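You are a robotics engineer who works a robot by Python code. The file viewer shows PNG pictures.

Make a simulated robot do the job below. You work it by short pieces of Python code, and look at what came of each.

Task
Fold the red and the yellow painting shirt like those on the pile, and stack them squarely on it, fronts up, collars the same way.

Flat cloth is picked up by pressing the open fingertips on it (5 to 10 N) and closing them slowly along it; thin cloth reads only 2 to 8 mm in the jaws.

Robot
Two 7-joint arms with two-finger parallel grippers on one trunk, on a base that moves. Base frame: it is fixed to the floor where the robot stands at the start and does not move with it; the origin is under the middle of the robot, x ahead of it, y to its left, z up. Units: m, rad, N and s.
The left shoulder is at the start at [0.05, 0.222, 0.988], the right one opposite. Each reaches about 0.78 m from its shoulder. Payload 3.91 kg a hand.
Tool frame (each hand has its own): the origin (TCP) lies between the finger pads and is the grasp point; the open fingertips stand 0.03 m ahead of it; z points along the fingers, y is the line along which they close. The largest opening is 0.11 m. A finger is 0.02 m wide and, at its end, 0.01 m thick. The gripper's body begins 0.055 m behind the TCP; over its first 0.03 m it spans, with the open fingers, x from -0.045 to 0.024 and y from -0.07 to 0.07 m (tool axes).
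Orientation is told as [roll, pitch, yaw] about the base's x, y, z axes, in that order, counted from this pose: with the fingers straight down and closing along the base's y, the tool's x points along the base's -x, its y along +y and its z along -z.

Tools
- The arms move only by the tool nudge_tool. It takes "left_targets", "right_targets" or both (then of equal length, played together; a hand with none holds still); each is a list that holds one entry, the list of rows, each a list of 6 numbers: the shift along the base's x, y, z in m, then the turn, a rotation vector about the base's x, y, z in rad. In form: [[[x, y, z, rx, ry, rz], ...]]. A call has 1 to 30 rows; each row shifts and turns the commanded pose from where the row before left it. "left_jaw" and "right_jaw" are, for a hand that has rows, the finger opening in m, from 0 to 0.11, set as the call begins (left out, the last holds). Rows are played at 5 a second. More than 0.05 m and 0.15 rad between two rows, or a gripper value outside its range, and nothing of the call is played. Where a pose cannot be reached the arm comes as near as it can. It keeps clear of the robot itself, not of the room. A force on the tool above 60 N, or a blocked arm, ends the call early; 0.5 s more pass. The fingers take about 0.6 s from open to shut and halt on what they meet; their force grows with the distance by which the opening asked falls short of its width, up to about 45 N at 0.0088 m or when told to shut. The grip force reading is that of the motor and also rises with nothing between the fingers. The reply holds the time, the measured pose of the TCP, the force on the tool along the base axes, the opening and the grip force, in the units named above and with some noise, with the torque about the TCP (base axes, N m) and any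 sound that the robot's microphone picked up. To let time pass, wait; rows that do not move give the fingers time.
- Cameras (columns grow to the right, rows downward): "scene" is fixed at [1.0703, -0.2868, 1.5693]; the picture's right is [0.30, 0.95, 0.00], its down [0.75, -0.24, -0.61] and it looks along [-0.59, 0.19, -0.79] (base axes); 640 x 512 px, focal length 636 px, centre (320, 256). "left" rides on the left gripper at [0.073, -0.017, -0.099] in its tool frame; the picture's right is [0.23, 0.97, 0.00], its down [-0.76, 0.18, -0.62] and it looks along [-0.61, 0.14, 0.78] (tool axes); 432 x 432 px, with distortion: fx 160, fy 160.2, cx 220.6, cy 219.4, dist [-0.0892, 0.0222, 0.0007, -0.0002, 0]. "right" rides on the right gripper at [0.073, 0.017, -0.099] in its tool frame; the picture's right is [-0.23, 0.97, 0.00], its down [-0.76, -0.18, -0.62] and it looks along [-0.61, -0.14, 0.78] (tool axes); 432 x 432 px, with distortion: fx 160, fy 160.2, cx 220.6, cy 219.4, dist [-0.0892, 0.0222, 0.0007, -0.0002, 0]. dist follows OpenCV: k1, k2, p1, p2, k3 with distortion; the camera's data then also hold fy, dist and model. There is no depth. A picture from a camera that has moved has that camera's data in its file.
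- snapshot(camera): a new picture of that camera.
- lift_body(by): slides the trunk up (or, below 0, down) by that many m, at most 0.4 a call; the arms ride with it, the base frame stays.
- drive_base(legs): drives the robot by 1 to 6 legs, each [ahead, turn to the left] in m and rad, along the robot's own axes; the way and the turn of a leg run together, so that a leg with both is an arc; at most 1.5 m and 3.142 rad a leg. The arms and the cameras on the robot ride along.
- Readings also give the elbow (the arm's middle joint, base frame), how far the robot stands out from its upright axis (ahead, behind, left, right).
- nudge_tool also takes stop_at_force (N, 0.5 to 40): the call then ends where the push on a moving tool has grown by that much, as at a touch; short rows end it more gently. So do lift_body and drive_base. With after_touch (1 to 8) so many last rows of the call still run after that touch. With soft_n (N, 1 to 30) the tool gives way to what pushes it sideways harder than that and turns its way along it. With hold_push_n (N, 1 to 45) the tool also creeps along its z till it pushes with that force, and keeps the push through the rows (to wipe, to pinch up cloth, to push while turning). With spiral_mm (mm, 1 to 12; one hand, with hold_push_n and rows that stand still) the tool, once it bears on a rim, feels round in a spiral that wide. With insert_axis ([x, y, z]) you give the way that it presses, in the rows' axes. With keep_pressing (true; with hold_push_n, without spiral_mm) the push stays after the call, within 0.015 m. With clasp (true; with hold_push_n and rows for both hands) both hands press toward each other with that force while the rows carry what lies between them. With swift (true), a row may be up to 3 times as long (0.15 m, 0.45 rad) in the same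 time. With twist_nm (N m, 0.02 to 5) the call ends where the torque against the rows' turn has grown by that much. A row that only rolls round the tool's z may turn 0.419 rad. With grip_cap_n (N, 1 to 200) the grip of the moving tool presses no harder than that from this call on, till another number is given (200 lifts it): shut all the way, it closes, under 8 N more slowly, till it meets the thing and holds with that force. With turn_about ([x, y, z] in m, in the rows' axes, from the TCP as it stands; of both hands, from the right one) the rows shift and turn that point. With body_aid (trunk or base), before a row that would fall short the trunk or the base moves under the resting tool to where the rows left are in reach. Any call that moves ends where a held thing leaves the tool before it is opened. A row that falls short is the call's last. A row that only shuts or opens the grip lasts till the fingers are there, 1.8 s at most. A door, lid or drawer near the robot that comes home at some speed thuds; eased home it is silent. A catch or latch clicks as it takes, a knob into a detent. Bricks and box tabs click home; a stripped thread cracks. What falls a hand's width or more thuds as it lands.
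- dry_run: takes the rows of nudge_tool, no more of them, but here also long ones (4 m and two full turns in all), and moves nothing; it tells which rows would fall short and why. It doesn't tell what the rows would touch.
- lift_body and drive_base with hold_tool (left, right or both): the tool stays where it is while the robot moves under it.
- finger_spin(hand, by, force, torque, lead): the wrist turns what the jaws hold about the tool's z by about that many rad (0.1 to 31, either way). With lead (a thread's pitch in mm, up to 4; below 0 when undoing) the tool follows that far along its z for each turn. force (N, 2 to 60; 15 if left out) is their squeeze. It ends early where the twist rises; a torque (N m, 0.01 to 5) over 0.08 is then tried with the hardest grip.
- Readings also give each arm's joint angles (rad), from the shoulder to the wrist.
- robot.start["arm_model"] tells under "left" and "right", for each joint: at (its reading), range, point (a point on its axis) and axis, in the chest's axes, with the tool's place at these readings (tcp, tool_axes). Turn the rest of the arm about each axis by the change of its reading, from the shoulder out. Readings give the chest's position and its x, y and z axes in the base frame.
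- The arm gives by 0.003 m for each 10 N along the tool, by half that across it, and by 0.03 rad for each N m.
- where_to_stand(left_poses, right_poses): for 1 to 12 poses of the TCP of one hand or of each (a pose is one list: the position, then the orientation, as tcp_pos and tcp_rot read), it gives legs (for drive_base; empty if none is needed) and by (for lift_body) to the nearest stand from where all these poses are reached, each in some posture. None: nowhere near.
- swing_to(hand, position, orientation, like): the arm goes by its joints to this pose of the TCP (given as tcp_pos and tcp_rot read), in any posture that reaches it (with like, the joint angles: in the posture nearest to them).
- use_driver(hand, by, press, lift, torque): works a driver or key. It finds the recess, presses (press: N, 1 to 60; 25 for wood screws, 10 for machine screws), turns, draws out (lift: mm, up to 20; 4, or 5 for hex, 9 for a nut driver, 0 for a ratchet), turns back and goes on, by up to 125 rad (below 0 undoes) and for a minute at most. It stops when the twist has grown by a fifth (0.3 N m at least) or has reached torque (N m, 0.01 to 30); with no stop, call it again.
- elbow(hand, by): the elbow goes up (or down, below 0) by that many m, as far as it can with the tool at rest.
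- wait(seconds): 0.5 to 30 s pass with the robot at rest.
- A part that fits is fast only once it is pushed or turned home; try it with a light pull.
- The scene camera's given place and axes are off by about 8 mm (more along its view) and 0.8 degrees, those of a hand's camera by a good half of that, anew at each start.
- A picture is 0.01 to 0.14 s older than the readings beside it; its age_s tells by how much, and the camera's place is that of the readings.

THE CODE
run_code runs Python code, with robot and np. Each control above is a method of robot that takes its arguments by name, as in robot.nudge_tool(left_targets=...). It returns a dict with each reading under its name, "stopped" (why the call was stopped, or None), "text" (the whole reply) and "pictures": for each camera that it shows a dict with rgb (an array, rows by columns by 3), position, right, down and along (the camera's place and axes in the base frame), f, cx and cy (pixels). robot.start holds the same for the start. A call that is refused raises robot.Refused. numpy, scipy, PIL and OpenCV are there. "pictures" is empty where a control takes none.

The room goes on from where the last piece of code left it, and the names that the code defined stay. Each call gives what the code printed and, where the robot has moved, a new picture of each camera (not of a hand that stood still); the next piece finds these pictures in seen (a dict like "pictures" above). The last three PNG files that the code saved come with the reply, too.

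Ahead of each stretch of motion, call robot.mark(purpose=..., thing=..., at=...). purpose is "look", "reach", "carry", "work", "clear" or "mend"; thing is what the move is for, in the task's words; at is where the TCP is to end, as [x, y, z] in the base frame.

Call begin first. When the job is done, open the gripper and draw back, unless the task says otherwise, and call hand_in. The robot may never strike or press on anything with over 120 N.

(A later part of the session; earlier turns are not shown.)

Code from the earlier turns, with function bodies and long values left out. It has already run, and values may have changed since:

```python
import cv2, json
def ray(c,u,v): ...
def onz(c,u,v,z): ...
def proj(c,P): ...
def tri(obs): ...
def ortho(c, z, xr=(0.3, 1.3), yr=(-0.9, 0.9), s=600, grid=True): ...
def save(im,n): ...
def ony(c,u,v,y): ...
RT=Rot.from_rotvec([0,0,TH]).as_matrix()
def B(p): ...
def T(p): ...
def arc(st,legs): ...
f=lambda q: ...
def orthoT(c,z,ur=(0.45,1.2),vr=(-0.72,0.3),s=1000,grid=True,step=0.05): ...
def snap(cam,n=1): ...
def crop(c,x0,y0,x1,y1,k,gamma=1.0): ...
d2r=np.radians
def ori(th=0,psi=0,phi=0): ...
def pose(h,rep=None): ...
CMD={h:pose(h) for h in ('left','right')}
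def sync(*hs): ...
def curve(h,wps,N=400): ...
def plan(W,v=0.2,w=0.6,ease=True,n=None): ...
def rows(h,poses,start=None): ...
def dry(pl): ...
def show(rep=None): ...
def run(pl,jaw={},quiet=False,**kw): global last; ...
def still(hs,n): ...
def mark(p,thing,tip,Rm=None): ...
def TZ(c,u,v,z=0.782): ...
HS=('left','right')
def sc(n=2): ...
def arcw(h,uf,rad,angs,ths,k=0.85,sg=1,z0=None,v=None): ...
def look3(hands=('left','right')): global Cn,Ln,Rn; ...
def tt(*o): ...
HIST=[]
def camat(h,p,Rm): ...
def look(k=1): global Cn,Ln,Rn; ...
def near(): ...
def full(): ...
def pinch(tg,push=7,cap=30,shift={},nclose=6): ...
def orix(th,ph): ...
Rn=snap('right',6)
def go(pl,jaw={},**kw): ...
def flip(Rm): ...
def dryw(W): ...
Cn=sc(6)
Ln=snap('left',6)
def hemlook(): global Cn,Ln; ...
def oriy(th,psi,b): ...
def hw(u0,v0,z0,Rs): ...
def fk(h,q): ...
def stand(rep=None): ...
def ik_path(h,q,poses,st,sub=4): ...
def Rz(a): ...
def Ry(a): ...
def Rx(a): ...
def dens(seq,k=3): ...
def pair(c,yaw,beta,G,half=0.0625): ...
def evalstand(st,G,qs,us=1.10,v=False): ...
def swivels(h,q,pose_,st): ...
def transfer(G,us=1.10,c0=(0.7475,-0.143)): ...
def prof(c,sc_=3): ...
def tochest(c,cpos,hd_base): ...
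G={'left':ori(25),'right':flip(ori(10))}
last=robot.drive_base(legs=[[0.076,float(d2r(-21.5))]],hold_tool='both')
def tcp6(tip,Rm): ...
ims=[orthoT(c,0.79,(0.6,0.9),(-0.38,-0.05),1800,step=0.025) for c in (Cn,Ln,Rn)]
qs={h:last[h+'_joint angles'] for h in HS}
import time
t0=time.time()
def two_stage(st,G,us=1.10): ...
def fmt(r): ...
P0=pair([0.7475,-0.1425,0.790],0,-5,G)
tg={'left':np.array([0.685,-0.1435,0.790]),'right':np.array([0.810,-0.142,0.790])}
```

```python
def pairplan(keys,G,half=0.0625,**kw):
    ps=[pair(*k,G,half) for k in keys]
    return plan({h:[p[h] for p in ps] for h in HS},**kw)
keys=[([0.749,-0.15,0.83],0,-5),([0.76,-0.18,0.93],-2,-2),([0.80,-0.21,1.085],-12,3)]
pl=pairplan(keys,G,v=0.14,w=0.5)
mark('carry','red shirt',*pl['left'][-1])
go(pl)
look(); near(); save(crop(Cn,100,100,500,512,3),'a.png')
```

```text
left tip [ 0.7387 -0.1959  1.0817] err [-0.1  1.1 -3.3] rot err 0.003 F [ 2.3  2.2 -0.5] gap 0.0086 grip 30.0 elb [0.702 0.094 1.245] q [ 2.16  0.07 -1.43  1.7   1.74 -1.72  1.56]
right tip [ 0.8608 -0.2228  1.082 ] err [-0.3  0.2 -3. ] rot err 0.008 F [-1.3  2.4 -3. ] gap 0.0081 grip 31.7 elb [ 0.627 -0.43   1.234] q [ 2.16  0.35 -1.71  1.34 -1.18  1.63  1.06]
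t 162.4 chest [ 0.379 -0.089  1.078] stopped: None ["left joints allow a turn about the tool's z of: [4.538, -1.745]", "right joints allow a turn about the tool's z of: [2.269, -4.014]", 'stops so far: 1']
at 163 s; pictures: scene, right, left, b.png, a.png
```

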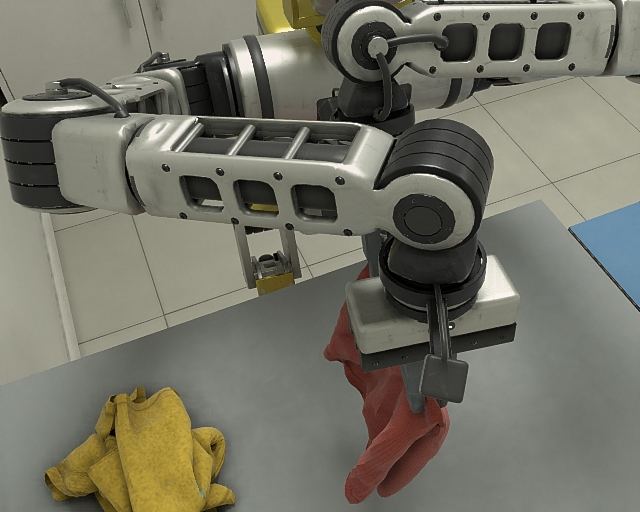

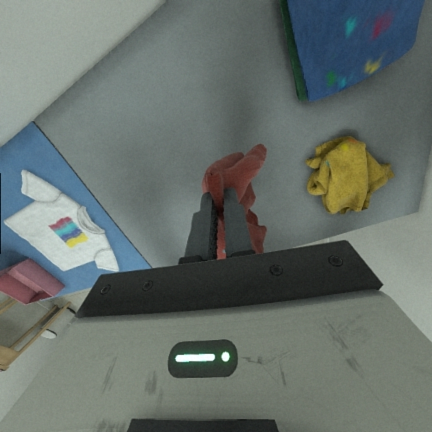

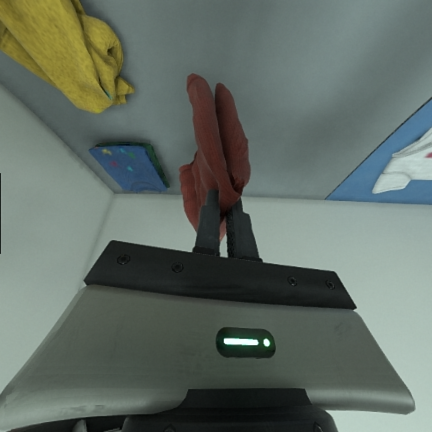

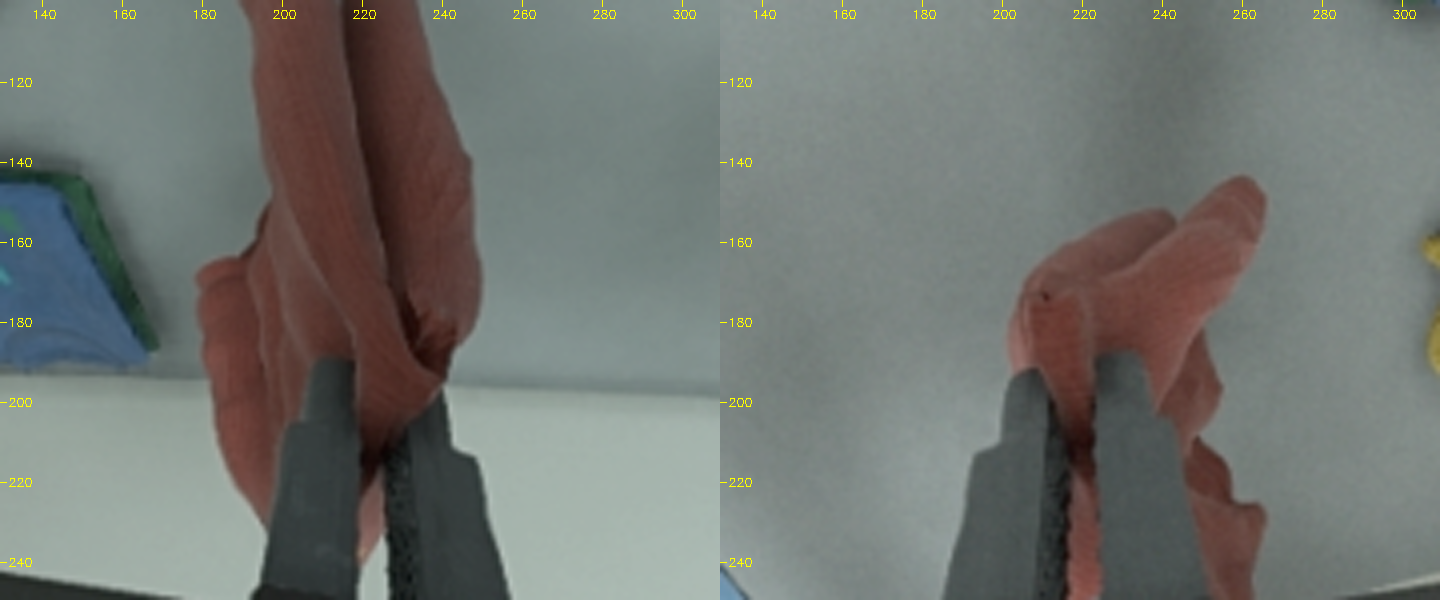

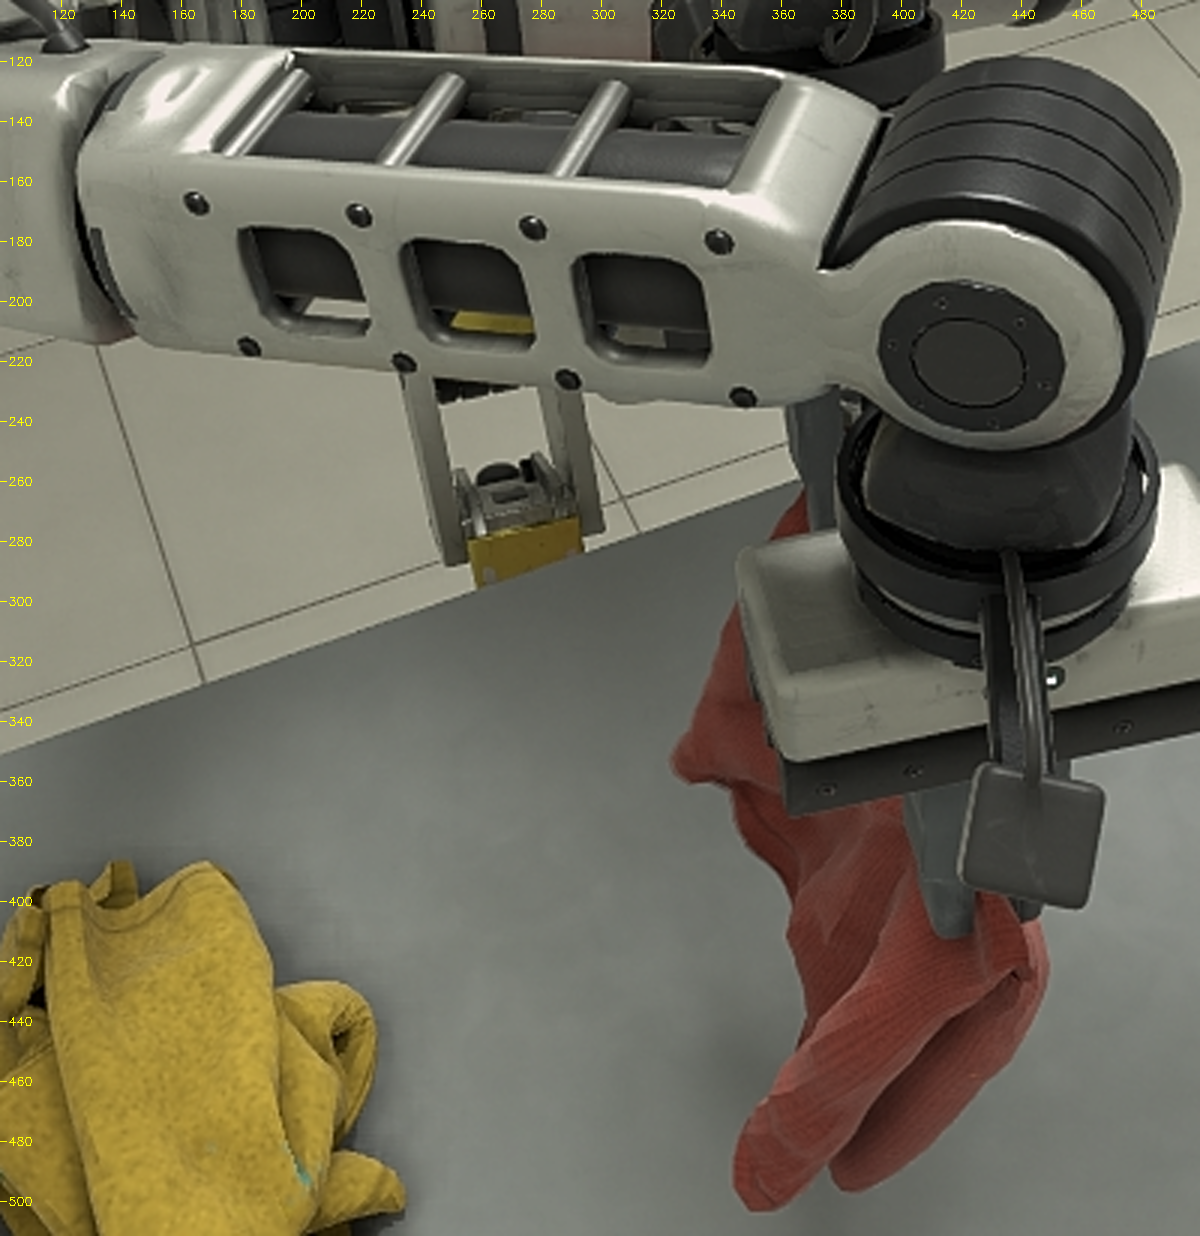

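```python
sp=robot.start['pictures']
save(np.hstack([crop(sp['left'],0,0,432,432,2,0.8),crop(sp['right'],0,0,432,432,2,0.8)]),'a.png')
save(crop(sp['scene'],0,0,640,512,2),'b.png')
for z in (0.05,0.1,0.15,0.2,0.3): print(z,TZ(Cn,275,280,z).round(3))
print(robot.start['text'][:1500])
```

```text
0.05 [-0.02  -0.089  0.05 ]
0.1 [ 0.015 -0.099  0.1  ]
0.15 [ 0.05  -0.109  0.15 ]
0.2 [ 0.085 -0.119  0.2  ]
0.3 [ 0.154 -0.14   0.3  ]
clock: 0.0
left_tcp_pos: [0.4544, 0.1005, 1.0934]
left_tcp_rot: [0.0, 0.0, 0.0]
left_wrist_force: [0.0, 0.0, 0.0]
left_moment: [0.0, 0.0, 0.0]
left_finger_gap: 0.11
left_finger_force: 0.1
left_joint angles: [2.498, 0.234, -2.138, 1.133, 2.478, -1.752, 0.714]
left_elbow: [0.235, 0.275, 1.216]
right_tcp_pos: [0.4124, -0.2171, 1.0297]
right_tcp_rot: [0.002, 0.0, -0.002]
right_wrist_force: [0.0, 0.0, 0.0]
right_moment: [0.0, 0.0, 0.0]
right_finger_gap: 0.11
right_finger_force: 0.1
right_joint angles: [2.482, 0.726, -2.058, 1.632, -0.916, 1.71, -2.354]
right_elbow: [0.201, -0.407, 1.167]
trunk travel left (down, up): [-0.23, 0.253]
robot x, y, heading: [-0.0022, 0.0002, -0.004]
stands out: [0.5, 0.29, 0.35, 0.48]
chest position: [0.0, 0.0, 0.9879]
chest axes: [[1.0, 0.0, 0.0], [0.0, 1.0, 0.0], [0.0, 0.0, 1.0]]
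at 163 s; pictures: a.png, b.png
```

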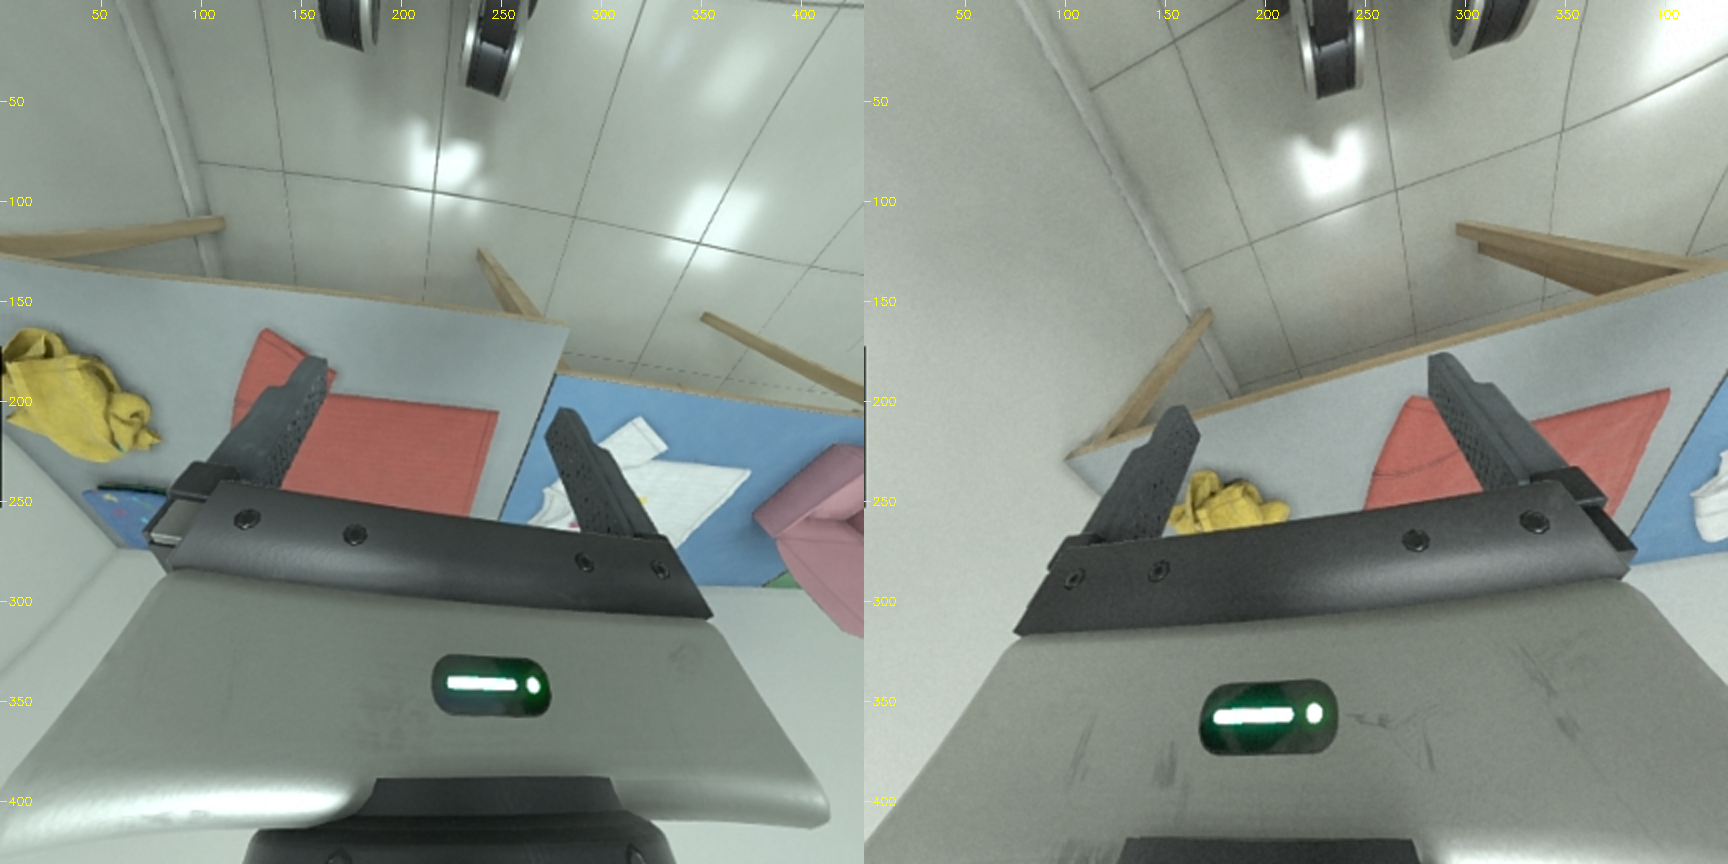

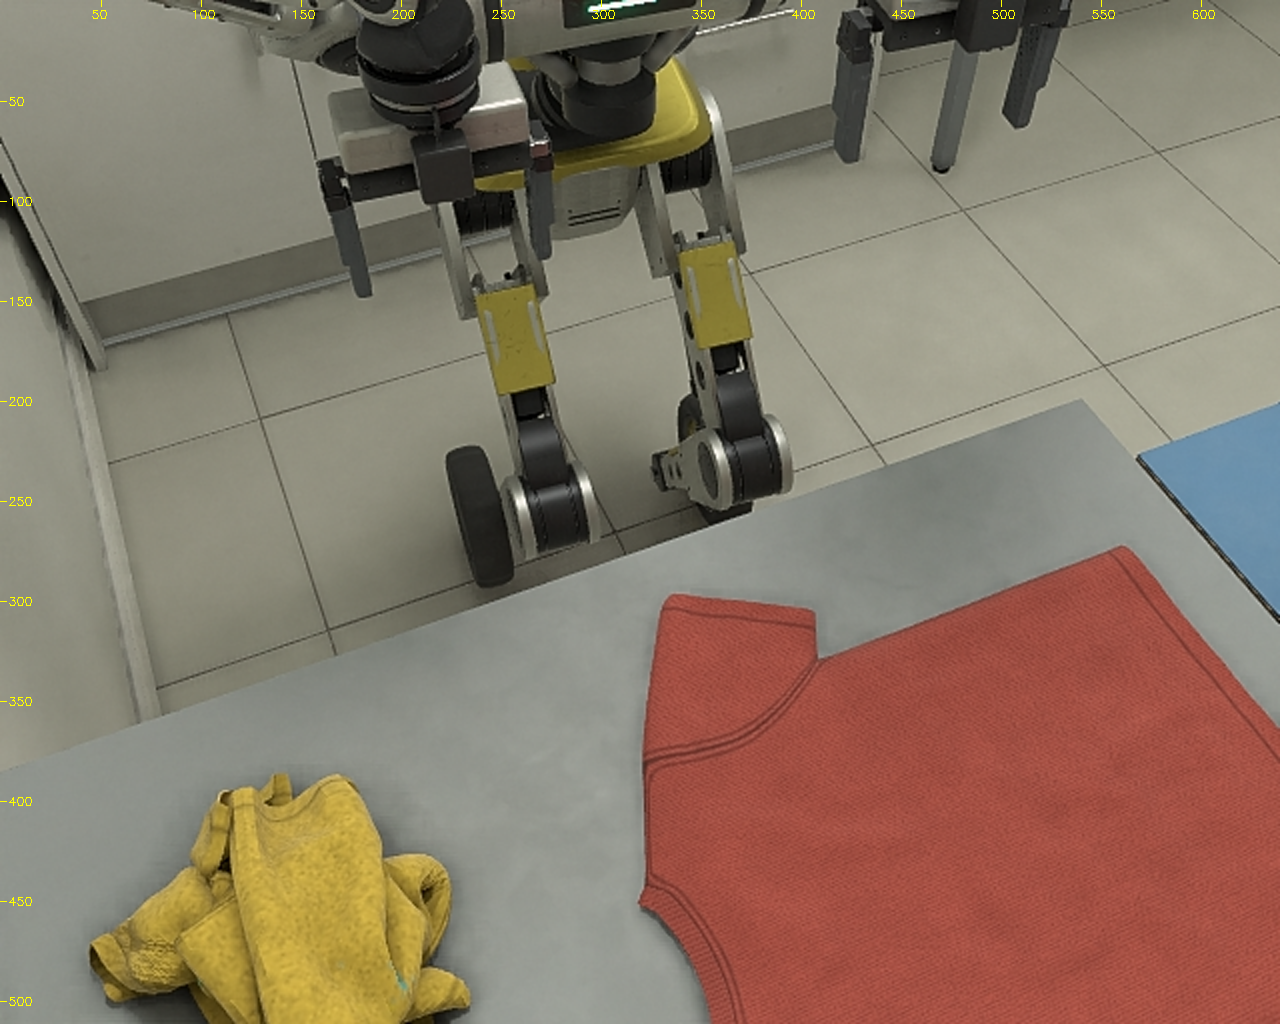

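```python
from scipy.optimize import minimize
c,hd=stand(); s0=np.array([c[0],c[1],d2r(hd)]); print(s0)
goal=np.array([0.348,-0.185,d2r(-16)])
def path(s0,legs,n=12):
    out=[];s=s0
    for l,t in legs:
        out+=[arc(s,[(l*k/n,t*k/n)]) for k in range(1,n+1)]; s=out[-1]
    return np.array(out)
def clear(P): return 0.5075-(P[:,0]+0.103*np.cos(P[:,2])+0.2*np.abs(np.sin(P[:,2])))
def solve_drive(s0,goal,inits,wt=0.2):
    best=None
    for x0 in inits:
        n=len(x0)//2
        r=minimize(lambda x:np.sum(np.sqrt(x[0::2]**2+(wt*x[1::2])**2+1e-6)),x0,method='SLSQP',constraints=[{'type':'eq','fun':lambda x:arc(s0,x.reshape(-1,2))-goal},{'type':'ineq','fun':lambda x:clear(path(s0,x.reshape(-1,2)))-0.001}])
        if r.success:
            print(n,round(r.fun,3),[(round(l,3),round(np.degrees(t),1)) for l,t in r.x.reshape(-1,2)])
            if best is None or r.fun<best.fun: best=r
    return best.x.reshape(-1,2)
legs=solve_drive(s0,goal,[np.array([-0.2,0.1,0.06,-0.7,0.15,0.4]),np.array([-0.2,-0.5,0.2,0.3]),np.array([-0.1,0.5,-0.1,-0.7,0.15,0.1]),np.array([-0.2,0.5,0.2,-0.7])])
P=path(s0,legs);print(np.c_[P[:,:2],np.degrees(P[:,2]),clear(P)].round(3)[::3])
```

```text
[ 0.37920722 -0.08851613 -0.13042696]
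3 0.575 [(np.float64(-0.093), np.float64(51.1)), (np.float64(-0.13), np.float64(-37.9)), (np.float64(0.172), np.float64(-21.7))]
2 1.172 [(np.float64(-0.291), np.float64(149.4)), (np.float64(0.161), np.float64(-158.0))]
3 0.575 [(np.float64(-0.093), np.float64(51.1)), (np.float64(-0.13), np.float64(-37.9)), (np.float64(0.172), np.float64(-21.7))]
2 1.172 [(np.float64(-0.291), np.float64(149.4)), (np.float64(0.161), np.float64(-158.0))]
[[  0.372  -0.088  -3.215   0.022]
 [  0.348  -0.089   9.558   0.024]
 [  0.326  -0.095  22.331   0.01 ]
 [  0.306  -0.107  35.105   0.002]
 [  0.286  -0.124  40.461   0.013]
 [  0.26   -0.143  30.982   0.057]
 [  0.23   -0.157  21.503   0.108]
 [  0.199  -0.166  12.024   0.166]
 [  0.192  -0.168   3.897   0.199]
 [  0.235  -0.168  -1.53    0.164]
 [  0.278  -0.171  -6.956   0.103]
 [  0.32   -0.178 -12.382   0.044]]
at 163 s; pictures: none, as the robot has not moved
```

```python
legs=solve_drive(s0,goal,[np.array([-0.1,0.5,-0.1,-0.7,0.15,0.1]),np.array([-0.15,0.6,-0.15,-0.5,0.25,-0.2]),np.array([-0.25,0.1,0.1,-0.6,0.2,0.3])],wt=0.5)
P=path(s0,legs);print(np.c_[P[:,:2],np.degrees(P[:,2]),clear(P)].round(3)[::3])
# where elbows and hands pass
def ride(p,s): 
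    d=np.array(p[:2])-s0[:2]; a=s[2]-s0[2]; return s[:2]+np.array([[np.cos(a),-np.sin(a)],[np.sin(a),np.cos(a)]])@d
for nm,p in [('Relb',T(last['right_elbow'])),('Rtip',CMD['right'][0])]:
    Q=np.array([ride(p,s) for s in P]); print(nm,Q.min(0).round(3),Q.max(0).round(3),Q[-1].round(3))
```

```text
3 0.885 [(np.float64(-0.24), np.float64(19.8)), (np.float64(-0.074), np.float64(-32.5)), (np.float64(0.294), np.float64(4.2))]
3 0.885 [(np.float64(-0.24), np.float64(19.8)), (np.float64(-0.074), np.float64(-32.5)), (np.float64(0.294), np.float64(4.2))]
3 0.885 [(np.float64(-0.24), np.float64(19.8)), (np.float64(-0.074), np.float64(-32.5)), (np.float64(0.294), np.float64(4.2))]
[[  0.359  -0.086  -5.825   0.025]
 [  0.3    -0.083  -0.882   0.102]
 [  0.24   -0.084   4.061   0.151]
 [  0.18   -0.091   9.004   0.194]
 [  0.135  -0.1     9.59    0.238]
 [  0.116  -0.102   1.464   0.283]
 [  0.098  -0.101  -6.662   0.284]
 [  0.08   -0.097 -14.788   0.277]
 [  0.091  -0.102 -19.855   0.251]
 [  0.161  -0.126 -18.803   0.185]
 [  0.231  -0.149 -17.752   0.118]
 [  0.301  -0.171 -16.701   0.05 ]]
Relb [ 0.235 -0.56 ] [ 0.617 -0.337] [ 0.542 -0.56 ]
Rtip [ 0.509 -0.389] [ 0.845 -0.062] [ 0.805 -0.389]
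at 163 s; pictures: none, as the robot has not moved
```

```python
from scipy.optimize import fsolve
f=lambda x:arc(s0,[(-0.14,d2r(36)),(-0.11,x[0]),(x[1],x[2])])-goal
x=fsolve(f,[-0.6,0.2,-0.1]); legs=[[-0.14,float(d2r(36))],[-0.11,float(x[0])],[float(x[1]),float(x[2])]]
P=path(s0,legs);print(legs,clear(P).min())
a=goal[2]-s0[2]; pe=ride(CMD['left'][0],goal)
mark('carry','red shirt',[pe[0],pe[1],1.082],Rz(np.degrees(a))@CMD['left'][1])
last=robot.drive_base(legs=legs); sync(); show(); print(stand())
look(); save(np.hstack([crop(Ln,0,0,432,432,2,0.8),crop(Rn,0,0,432,432,2,0.8)]),'a.png')
```

```text
[[-0.14, 0.6283185307179586], [-0.11, -0.7633348607068985], [0.2188769911348404, -0.013809391144883778]] 0.005362574154803568
left tip [ 0.6954 -0.3197  1.0815] err [0. 0. 0.] rot err 0.0 F [ 3.1 -0.2 -0.2] gap 0.0086 grip 29.9 elb [ 0.688 -0.027  1.245] q [ 2.15  0.07 -1.43  1.7   1.74 -1.72  1.55]
right tip [ 0.8142 -0.3585  1.0808] err [0. 0. 0.] rot err 0.0 F [-0.3  0.7 -2. ] gap 0.0081 grip 30.7 elb [ 0.561 -0.543  1.234] q [ 2.15  0.35 -1.71  1.34 -1.18  1.63  1.07]
t 168.5 chest [ 0.348 -0.178  1.078] stopped: None ['stops so far: 1']
(array([ 0.34765385, -0.17812436,  1.078     ]), np.float64(-13.063952723276834))
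at 169 s; pictures: scene, right, left, a.png
```

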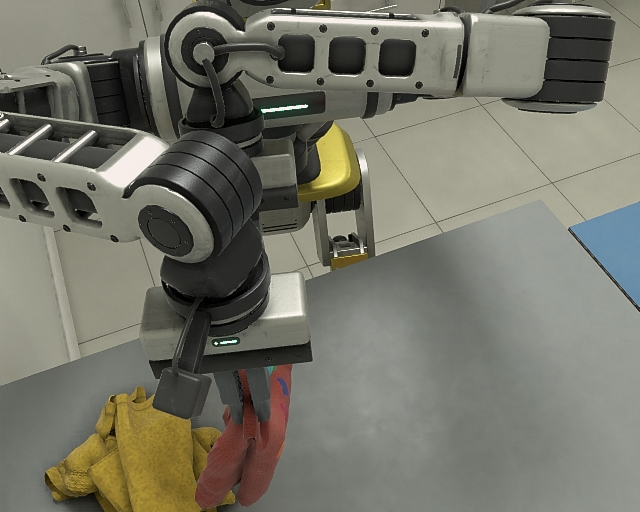

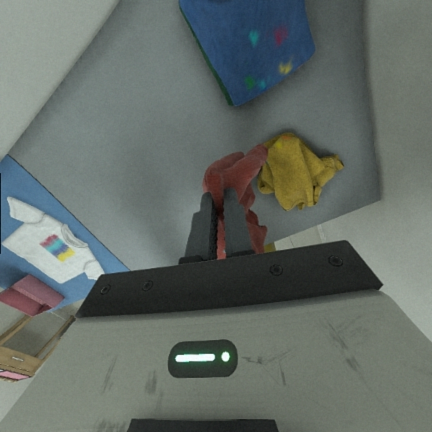

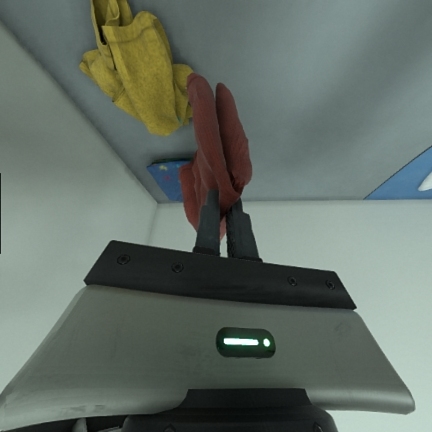

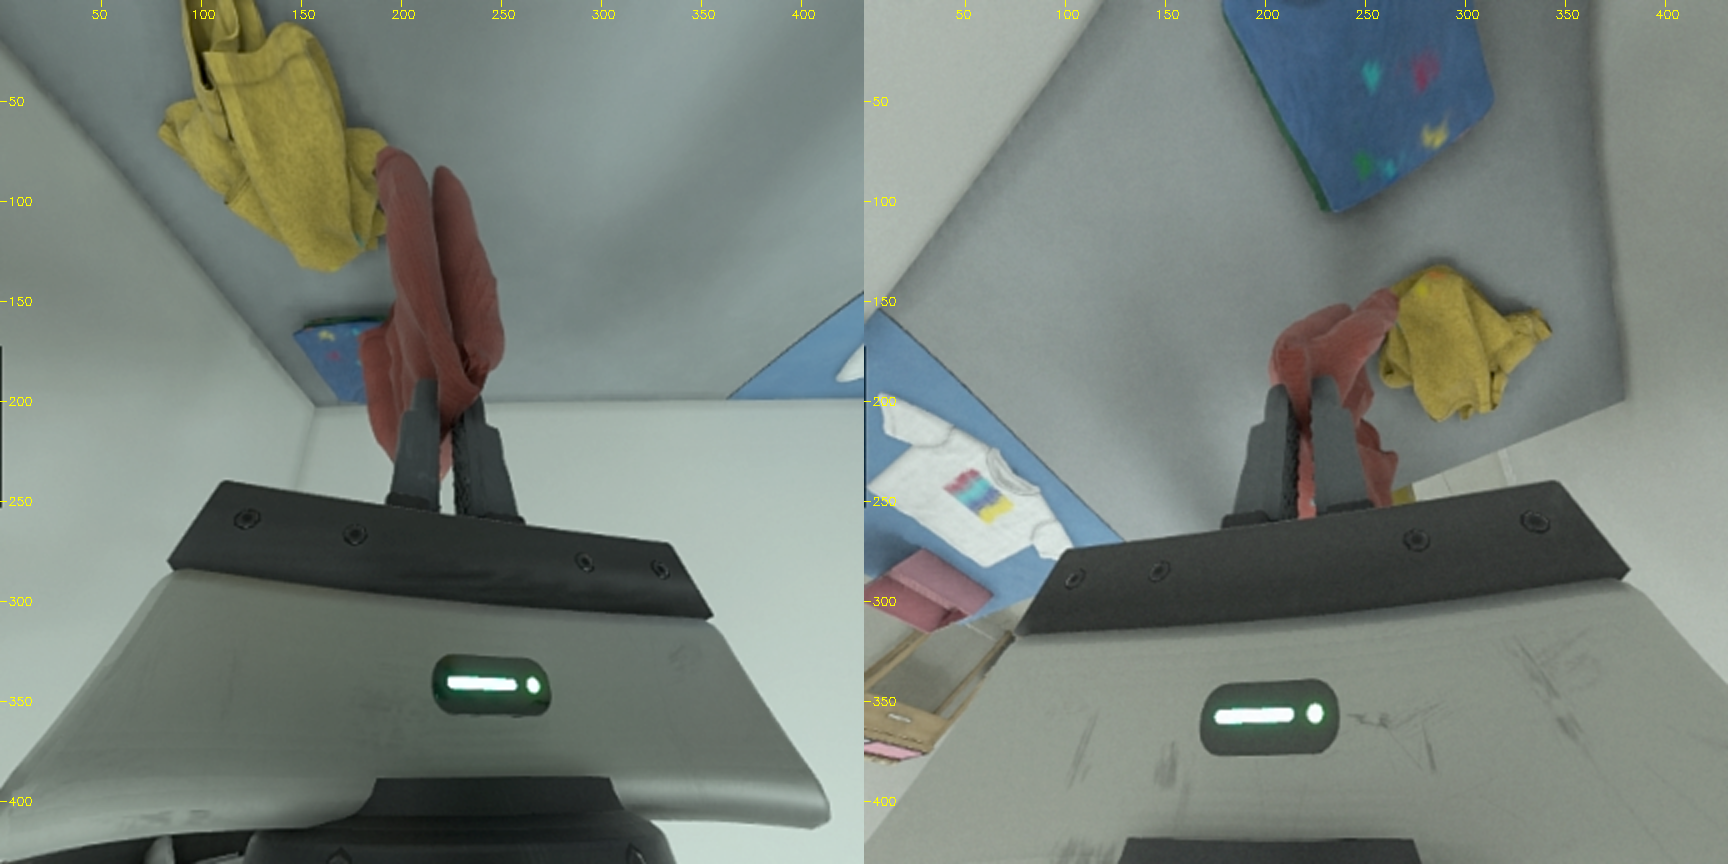

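```python
qs={h:last[h+'_joint angles'] for h in HS}
def sim(pl,st=None):
    st=st or stand(); out={}
    for h in pl:
        o=ik_path(h,last[h+'_joint angles'],pl[h],st); out[h]=o
        E=np.array([x[1] for x in o]); print(h,'max err',round(max(x[2] for x in o),4),'elbow v min',E[:,1].min().round(3),'z min',E[:,2].min().round(3),'q end',o[-1][0].round(2))
    return out
def dryp(pl):
    n=len(next(iter(pl.values())))
    idx=list(range(n)) if n<=30 else list(np.linspace(0,n-1,30).round().astype(int))
    return robot.dry_run(**{h+'_targets':[rows(h,[ps[i] for i in idx]).tolist()] for h,ps in pl.items()})['text']
for us,be in ((1.10,77),(1.09,77),(1.10,70),(1.10,84)):
    pl=pairplan([([0.90,-0.39,1.085],-50,30),([1.03,-0.47,1.07],-82,60),([us,-0.50,1.03],-90,be)],G,v=0.14,w=0.5)
    print(us,be); o=sim(pl); print(dryp(pl)[:400])
save(orthoT(Rn,0.808,(0.85,1.17),(-0.68,-0.35),2400,step=0.025),'a.png')
save(crop(Cn,150,330,350,512,5),'b.png')
save(np.hstack([crop(Ln,160,50,280,250,5,0.8),crop(Rn,170,100,290,300,5,0.8)]),'c.png')
```

```text
1.1 77
left max err 0.0037 elbow v min -0.16 z min 1.076 q end [ 1.59 -0.39 -1.93  0.14  0.91 -0.34 -0.41]
right max err 0.0003 elbow v min -0.592 z min 1.103 q end [ 1.68  0.36 -1.85  0.79 -2.54  0.37  2.8 ]
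left hand would fall short: row 20 (row 20: joint 2 at its end (1 is at the shoulder); short by 0.006 m and 0.017 rad; no clear posture reaches the last pose from here; it does with the base 0.1 m ahead and 0.0 to the left and the trunk moved by 0.15; with body_aid the robot looks for a place from which the rows are in reach)
1.09 77
left max err 0.0003 elbow v min -0.137 z min 1.091 q end [ 1.65 -0.29 -1.99  0.38  0.74 -0.43 -0.14]
right max err 0.0003 elbow v min -0.591 z min 1.104 q end [ 1.68  0.41 -1.84  0.89 -2.6   0.41  2.85]
every row is in reach
1.1 70
left max err 0.0092 elbow v min -0.161 z min 1.088 q end [ 1.61 -0.36 -1.59  0.16  0.93 -0.44 -0.69]
right max err 0.0003 elbow v min -0.592 z min 1.12 q end [ 1.74  0.31 -1.94  0.71 -2.05  0.4   2.4 ]
left hand would fall short: row 19, 20 (row 19: joint 2 at its end (1 is at the shoulder); short by 0.003 m and 0.0 rad; no clear posture reaches the last pose from here; it does with the base 0.1 m ahead and 0.0 to the left and the trunk moved by 0.15; with body_aid the robot looks for a place from which the rows are in reach)
1.1 84
left max err 0.0012 elbow v min -0.161 z min 1.064 q end [ 1.55 -0.4  -2.05  0.14  0.53 -0.31  0.  ]
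right max err 0.0106 elbow v min -0.591 z min 1.081 q end [ 1.59  0.38 -1.7   0.8  -2.85  0.36  2.97]
right hand would fall short: row 21 (row 21: joint 5 at its end (1 is at the shoulder); short by 0.006 m and 0.035 rad; another posture of the arm reaches the last pose; with body_aid the robot looks for a place from which the rows are in reach)
at 170 s; pictures: scene, a.png, b.png, c.png
```

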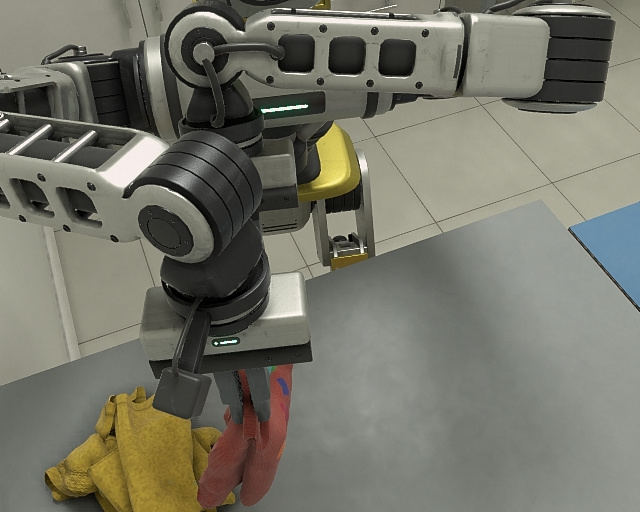

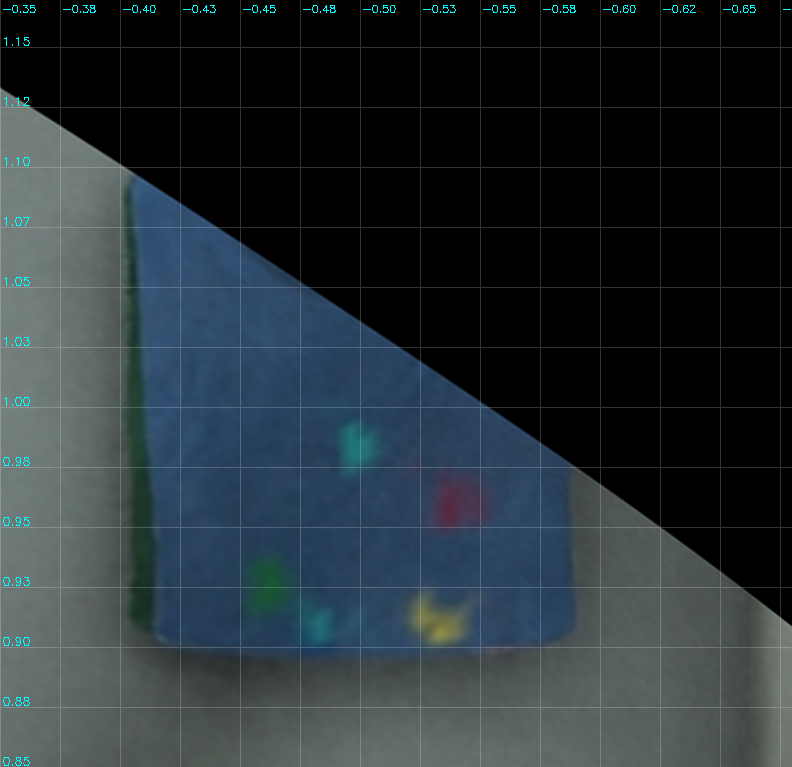

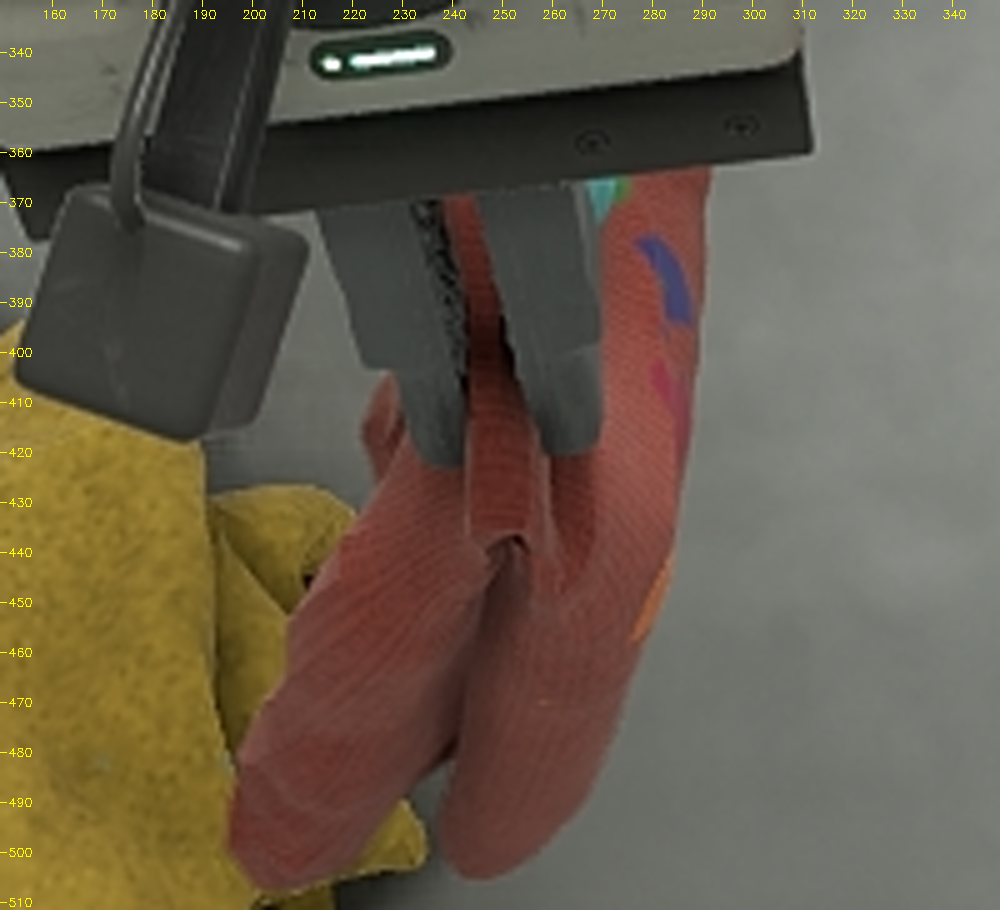

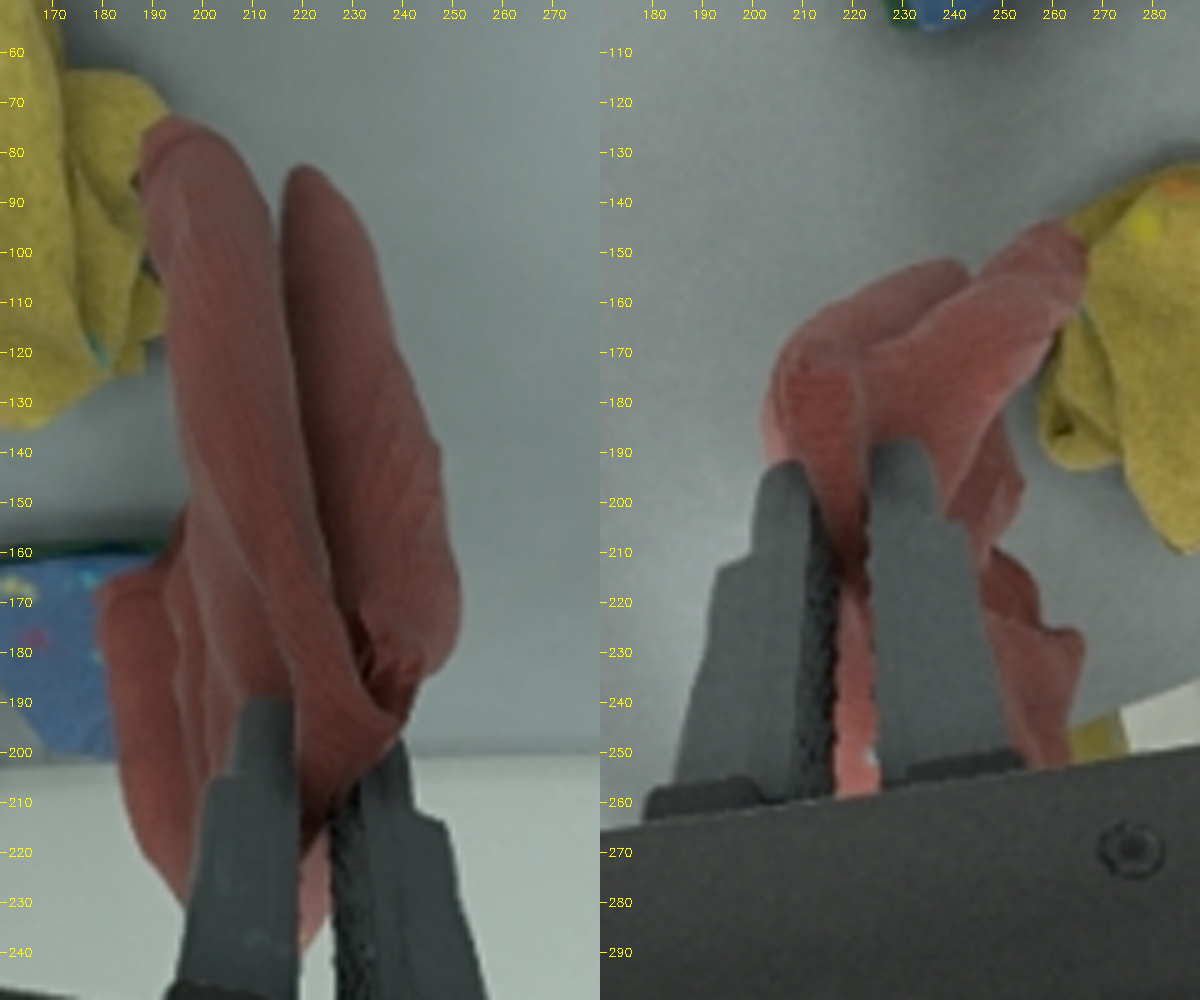

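```python
cm=(CMD['left'][0]+CMD['right'][0])/2; d=CMD['right'][0]-CMD['left'][0]; yaw=np.degrees(np.arctan2(d[1],d[0])); print(cm,yaw,np.linalg.norm(d))
def loc(p,cm=cm,yaw=yaw): return (Rz(-yaw)@(np.array(p)-cm)).round(3)
for nm,a,b in [('hem far',(203,500),(262,147)),('chest far',(244,503),(238,152)),('fold corner',(252,438),(211,174))]:
    p=tt((Cn,*a),(Rn,*b)); print(nm,p,loc(p[0] if isinstance(p,tuple) else p))
C0,L0,R0_=HIST[-2]
cm0=np.array([0.7997,-0.2093,1.082])
p=tt((C0,325,355),(L0,190,78)); print('hem near',p,loc(p[0] if isinstance(p,tuple) else p,cm0,-12.4))
p=tt((C0,325,355),(R0_,265,227)); print('hem near',p,loc(p[0] if isinstance(p,tuple) else p,cm0,-12.4))
p=tt((Ln,190,78),(Rn,265,227)); print('hem near',p,loc(p[0] if isinstance(p,tuple) else p))
p=tt((Ln,179,168),(Rn,264,148)); print('hem far',p,loc(p[0] if isinstance(p,tuple) else p))
```

```text
[ 0.75481654 -0.33913632  1.0811551 ] -18.095199682856975 0.12500304318734362
hem far (array([ 0.8136, -0.4229,  0.9261]), [0.0021, 0.0021]) [ 0.082 -0.061 -0.155]
chest far (array([ 0.8256, -0.3848,  0.9094]), [0.0038, 0.0038]) [ 0.081 -0.021 -0.172]
fold corner (array([ 0.8412, -0.3671,  1.0971]), [0.0024, 0.0024]) [0.091 0.    0.016]
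hem near (array([ 0.7075, -0.2454,  0.9156]), [0.0026, 0.0026]) [-0.082 -0.055 -0.166]
hem near (array([ 0.6936, -0.2417,  0.8931]), [0.0016, 0.0016]) [-0.097 -0.054 -0.189]
hem near (array([ 0.6604, -0.3622,  0.9177]), [0.001, 0.001]) [-0.083 -0.051 -0.163]
hem far (array([ 0.8105, -0.4243,  0.9266]), [0.0014, 0.0014]) [ 0.079 -0.064 -0.155]
at 170 s; pictures: none, as the robot has not moved
```

```python
pl=pairplan([([0.90,-0.385,1.085],-50,30),([1.03,-0.47,1.07],-82,60),([1.09,-0.501,1.03],-90,77)],G,v=0.16,w=0.55)
o=sim(pl)
mark('carry','red shirt',*pair([0.925,-0.501,0.825],-90,20,G)['left'])
go(pl)
look(); save(np.hstack([crop(Ln,0,0,432,432,2,0.8),crop(Rn,0,0,432,432,2,0.8)]),'a.png')
```

```text
left max err 0.0002 elbow v min -0.14 z min 1.09 q end [ 1.64 -0.31 -1.98  0.35  0.75 -0.42 -0.17]
right max err 0.0003 elbow v min -0.591 z min 1.104 q end [ 1.68  0.42 -1.84  0.89 -2.6   0.41  2.84]
left tip [ 1.0896 -0.4386  1.0299] err [-0.4 -0.1 -0.1] rot err 0.004 F [ 0.3 -0.3  0.9] gap 0.0073 grip 33.1 elb [ 0.695 -0.139  1.089] q [ 1.63 -0.3  -1.92  0.36  0.71 -0.44 -0.19]
right tip [ 1.09   -0.5638  1.03  ] err [ 0.  -0.3  0. ] rot err 0.002 F [-1.8  1.6 -2.7] gap 0.0075 grip 30.0 elb [ 0.595 -0.57   1.102] q [ 1.67  0.42 -1.81  0.89 -2.6   0.42  2.82]
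t 173.6 chest [ 0.348 -0.178  1.078] stopped: None ["left joints allow a turn about the tool's z of: [2.967, -3.491]", "right joints allow a turn about the tool's z of: [1.047, -6.283]", 'stops so far: 1']
at 175 s; pictures: scene, right, left, a.png
```

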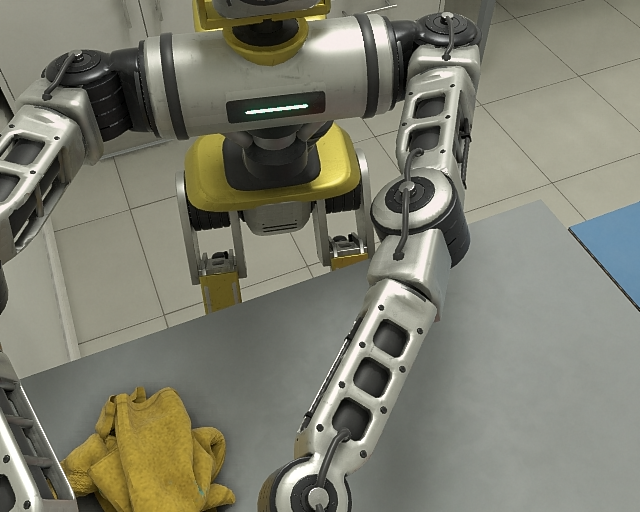

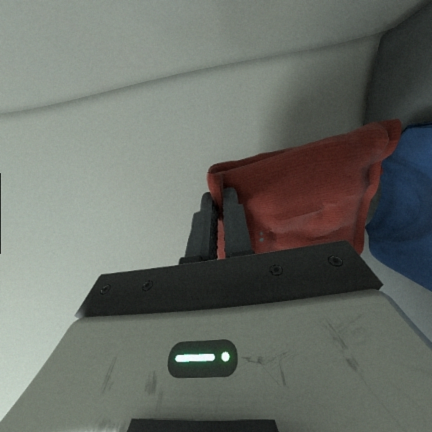

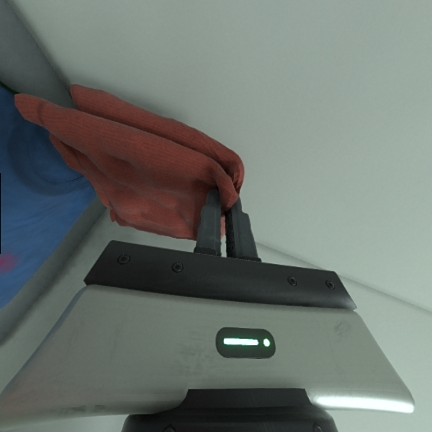

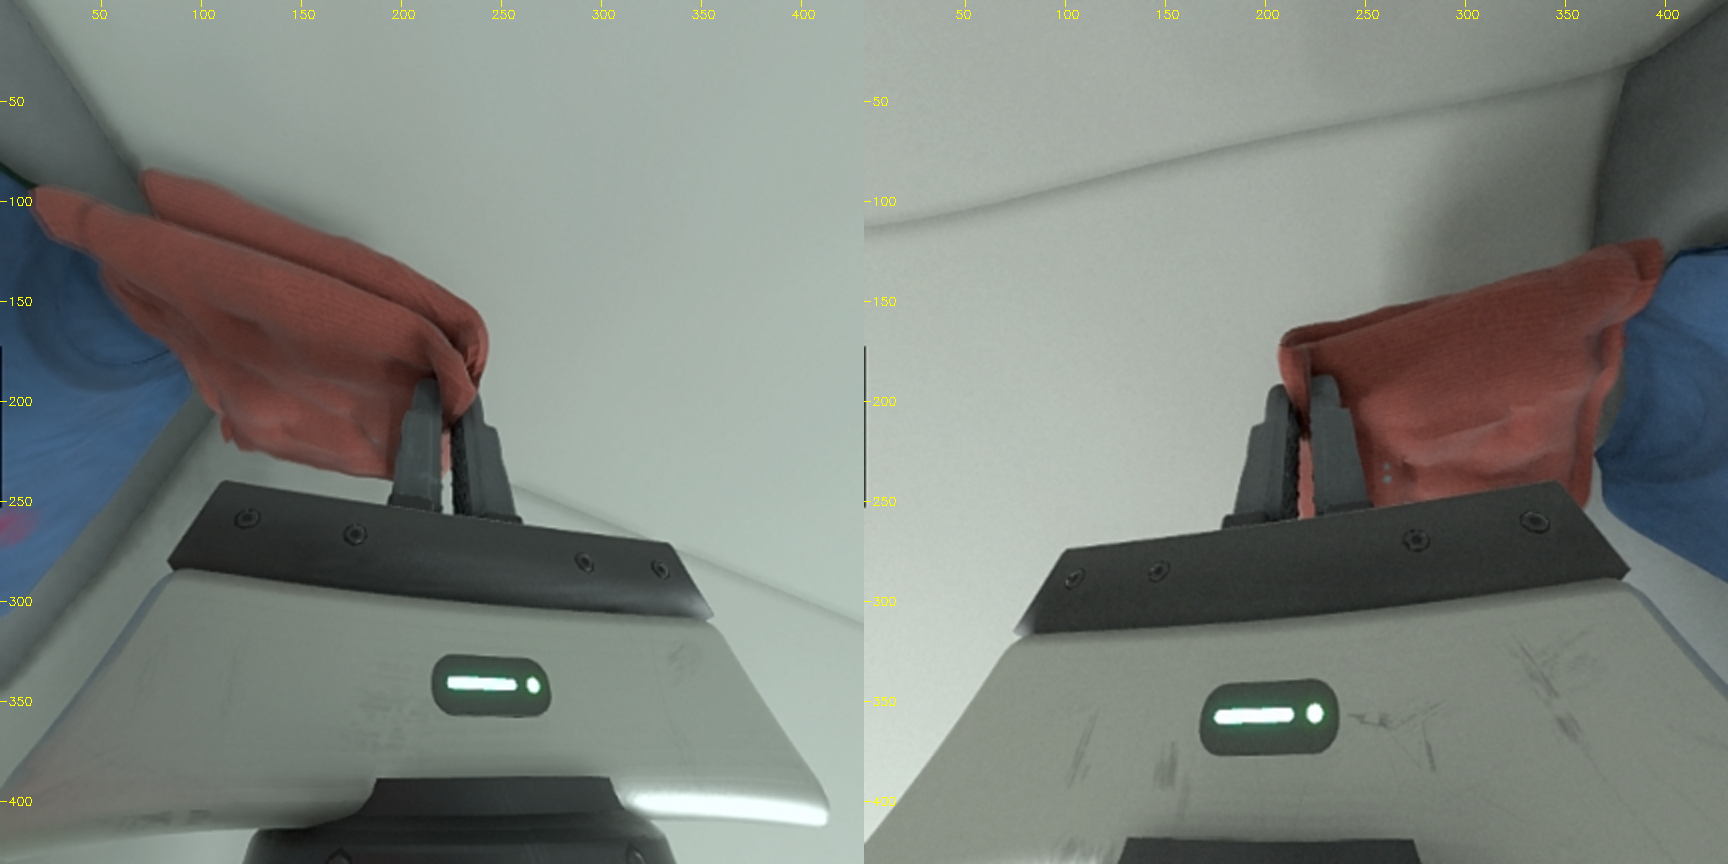

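```python
def virt(c,target,f=500,W=700,H=700,gamma=0.8,up=(0,0,1)):
    "upright pinhole view from camera c toward a table-frame point"
    o=T(c['position']); a=np.array(target)-o; a/=np.linalg.norm(a); r=np.cross(a,up); r/=np.linalg.norm(r); dn=np.cross(a,r)
    X,Y=np.meshgrid((np.arange(W)-W/2)/f,(np.arange(H)-H/2)/f)
    P=o+0.2*(a+X[...,None]*r+Y[...,None]*dn)
    uv=proj(c,P@RT.T).astype(np.float32)
    im=cv2.remap(np.ascontiguousarray(c['rgb']),uv[...,0],uv[...,1],cv2.INTER_CUBIC)
    return ((im/255.)**gamma*255).astype(np.uint8)
print(T(Ln['position']),T(Rn['position']))
save(np.hstack([virt(Ln,[1.09,-0.48,0.89],420),virt(Rn,[1.09,-0.52,0.89],420)]),'a.png')
save(np.hstack([crop(Ln,0,60,160,250,5,0.7),crop(Rn,270,90,430,280,5,0.7)]),'b.png')
print('hem right',tt((Ln,113,219),(Rn,398,120)))
print('hem right2',tt((Ln,110,210),(Rn,396,140)))
def VY(c,x,y,v):
    o=T(c['position']); p=TZ(c,x,y,0.8); d=p-o; return (o+d*(v-o[1])/d[1]).round(3)
print('hem left',VY(Ln,16,94,-0.418),'chest left',VY(Ln,71,86,-0.415),'hem right',VY(Rn,398,120,-0.582))
```

```text
[ 1.00214011 -0.31786726  1.03245   ] [ 0.95170406 -0.61276007  1.04515   ]
hem right (array([ 1.0712, -0.5941,  0.8666]), [0.0003, 0.0003])
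hem right2 (array([ 1.0763, -0.5772,  0.8608]), [0.003, 0.003])
hem left [ 1.094 -0.418  0.836] chest left [ 1.127 -0.415  0.857] hem right [ 1.15  -0.582  0.75 ]
at 175 s; pictures: a.png, b.png
```

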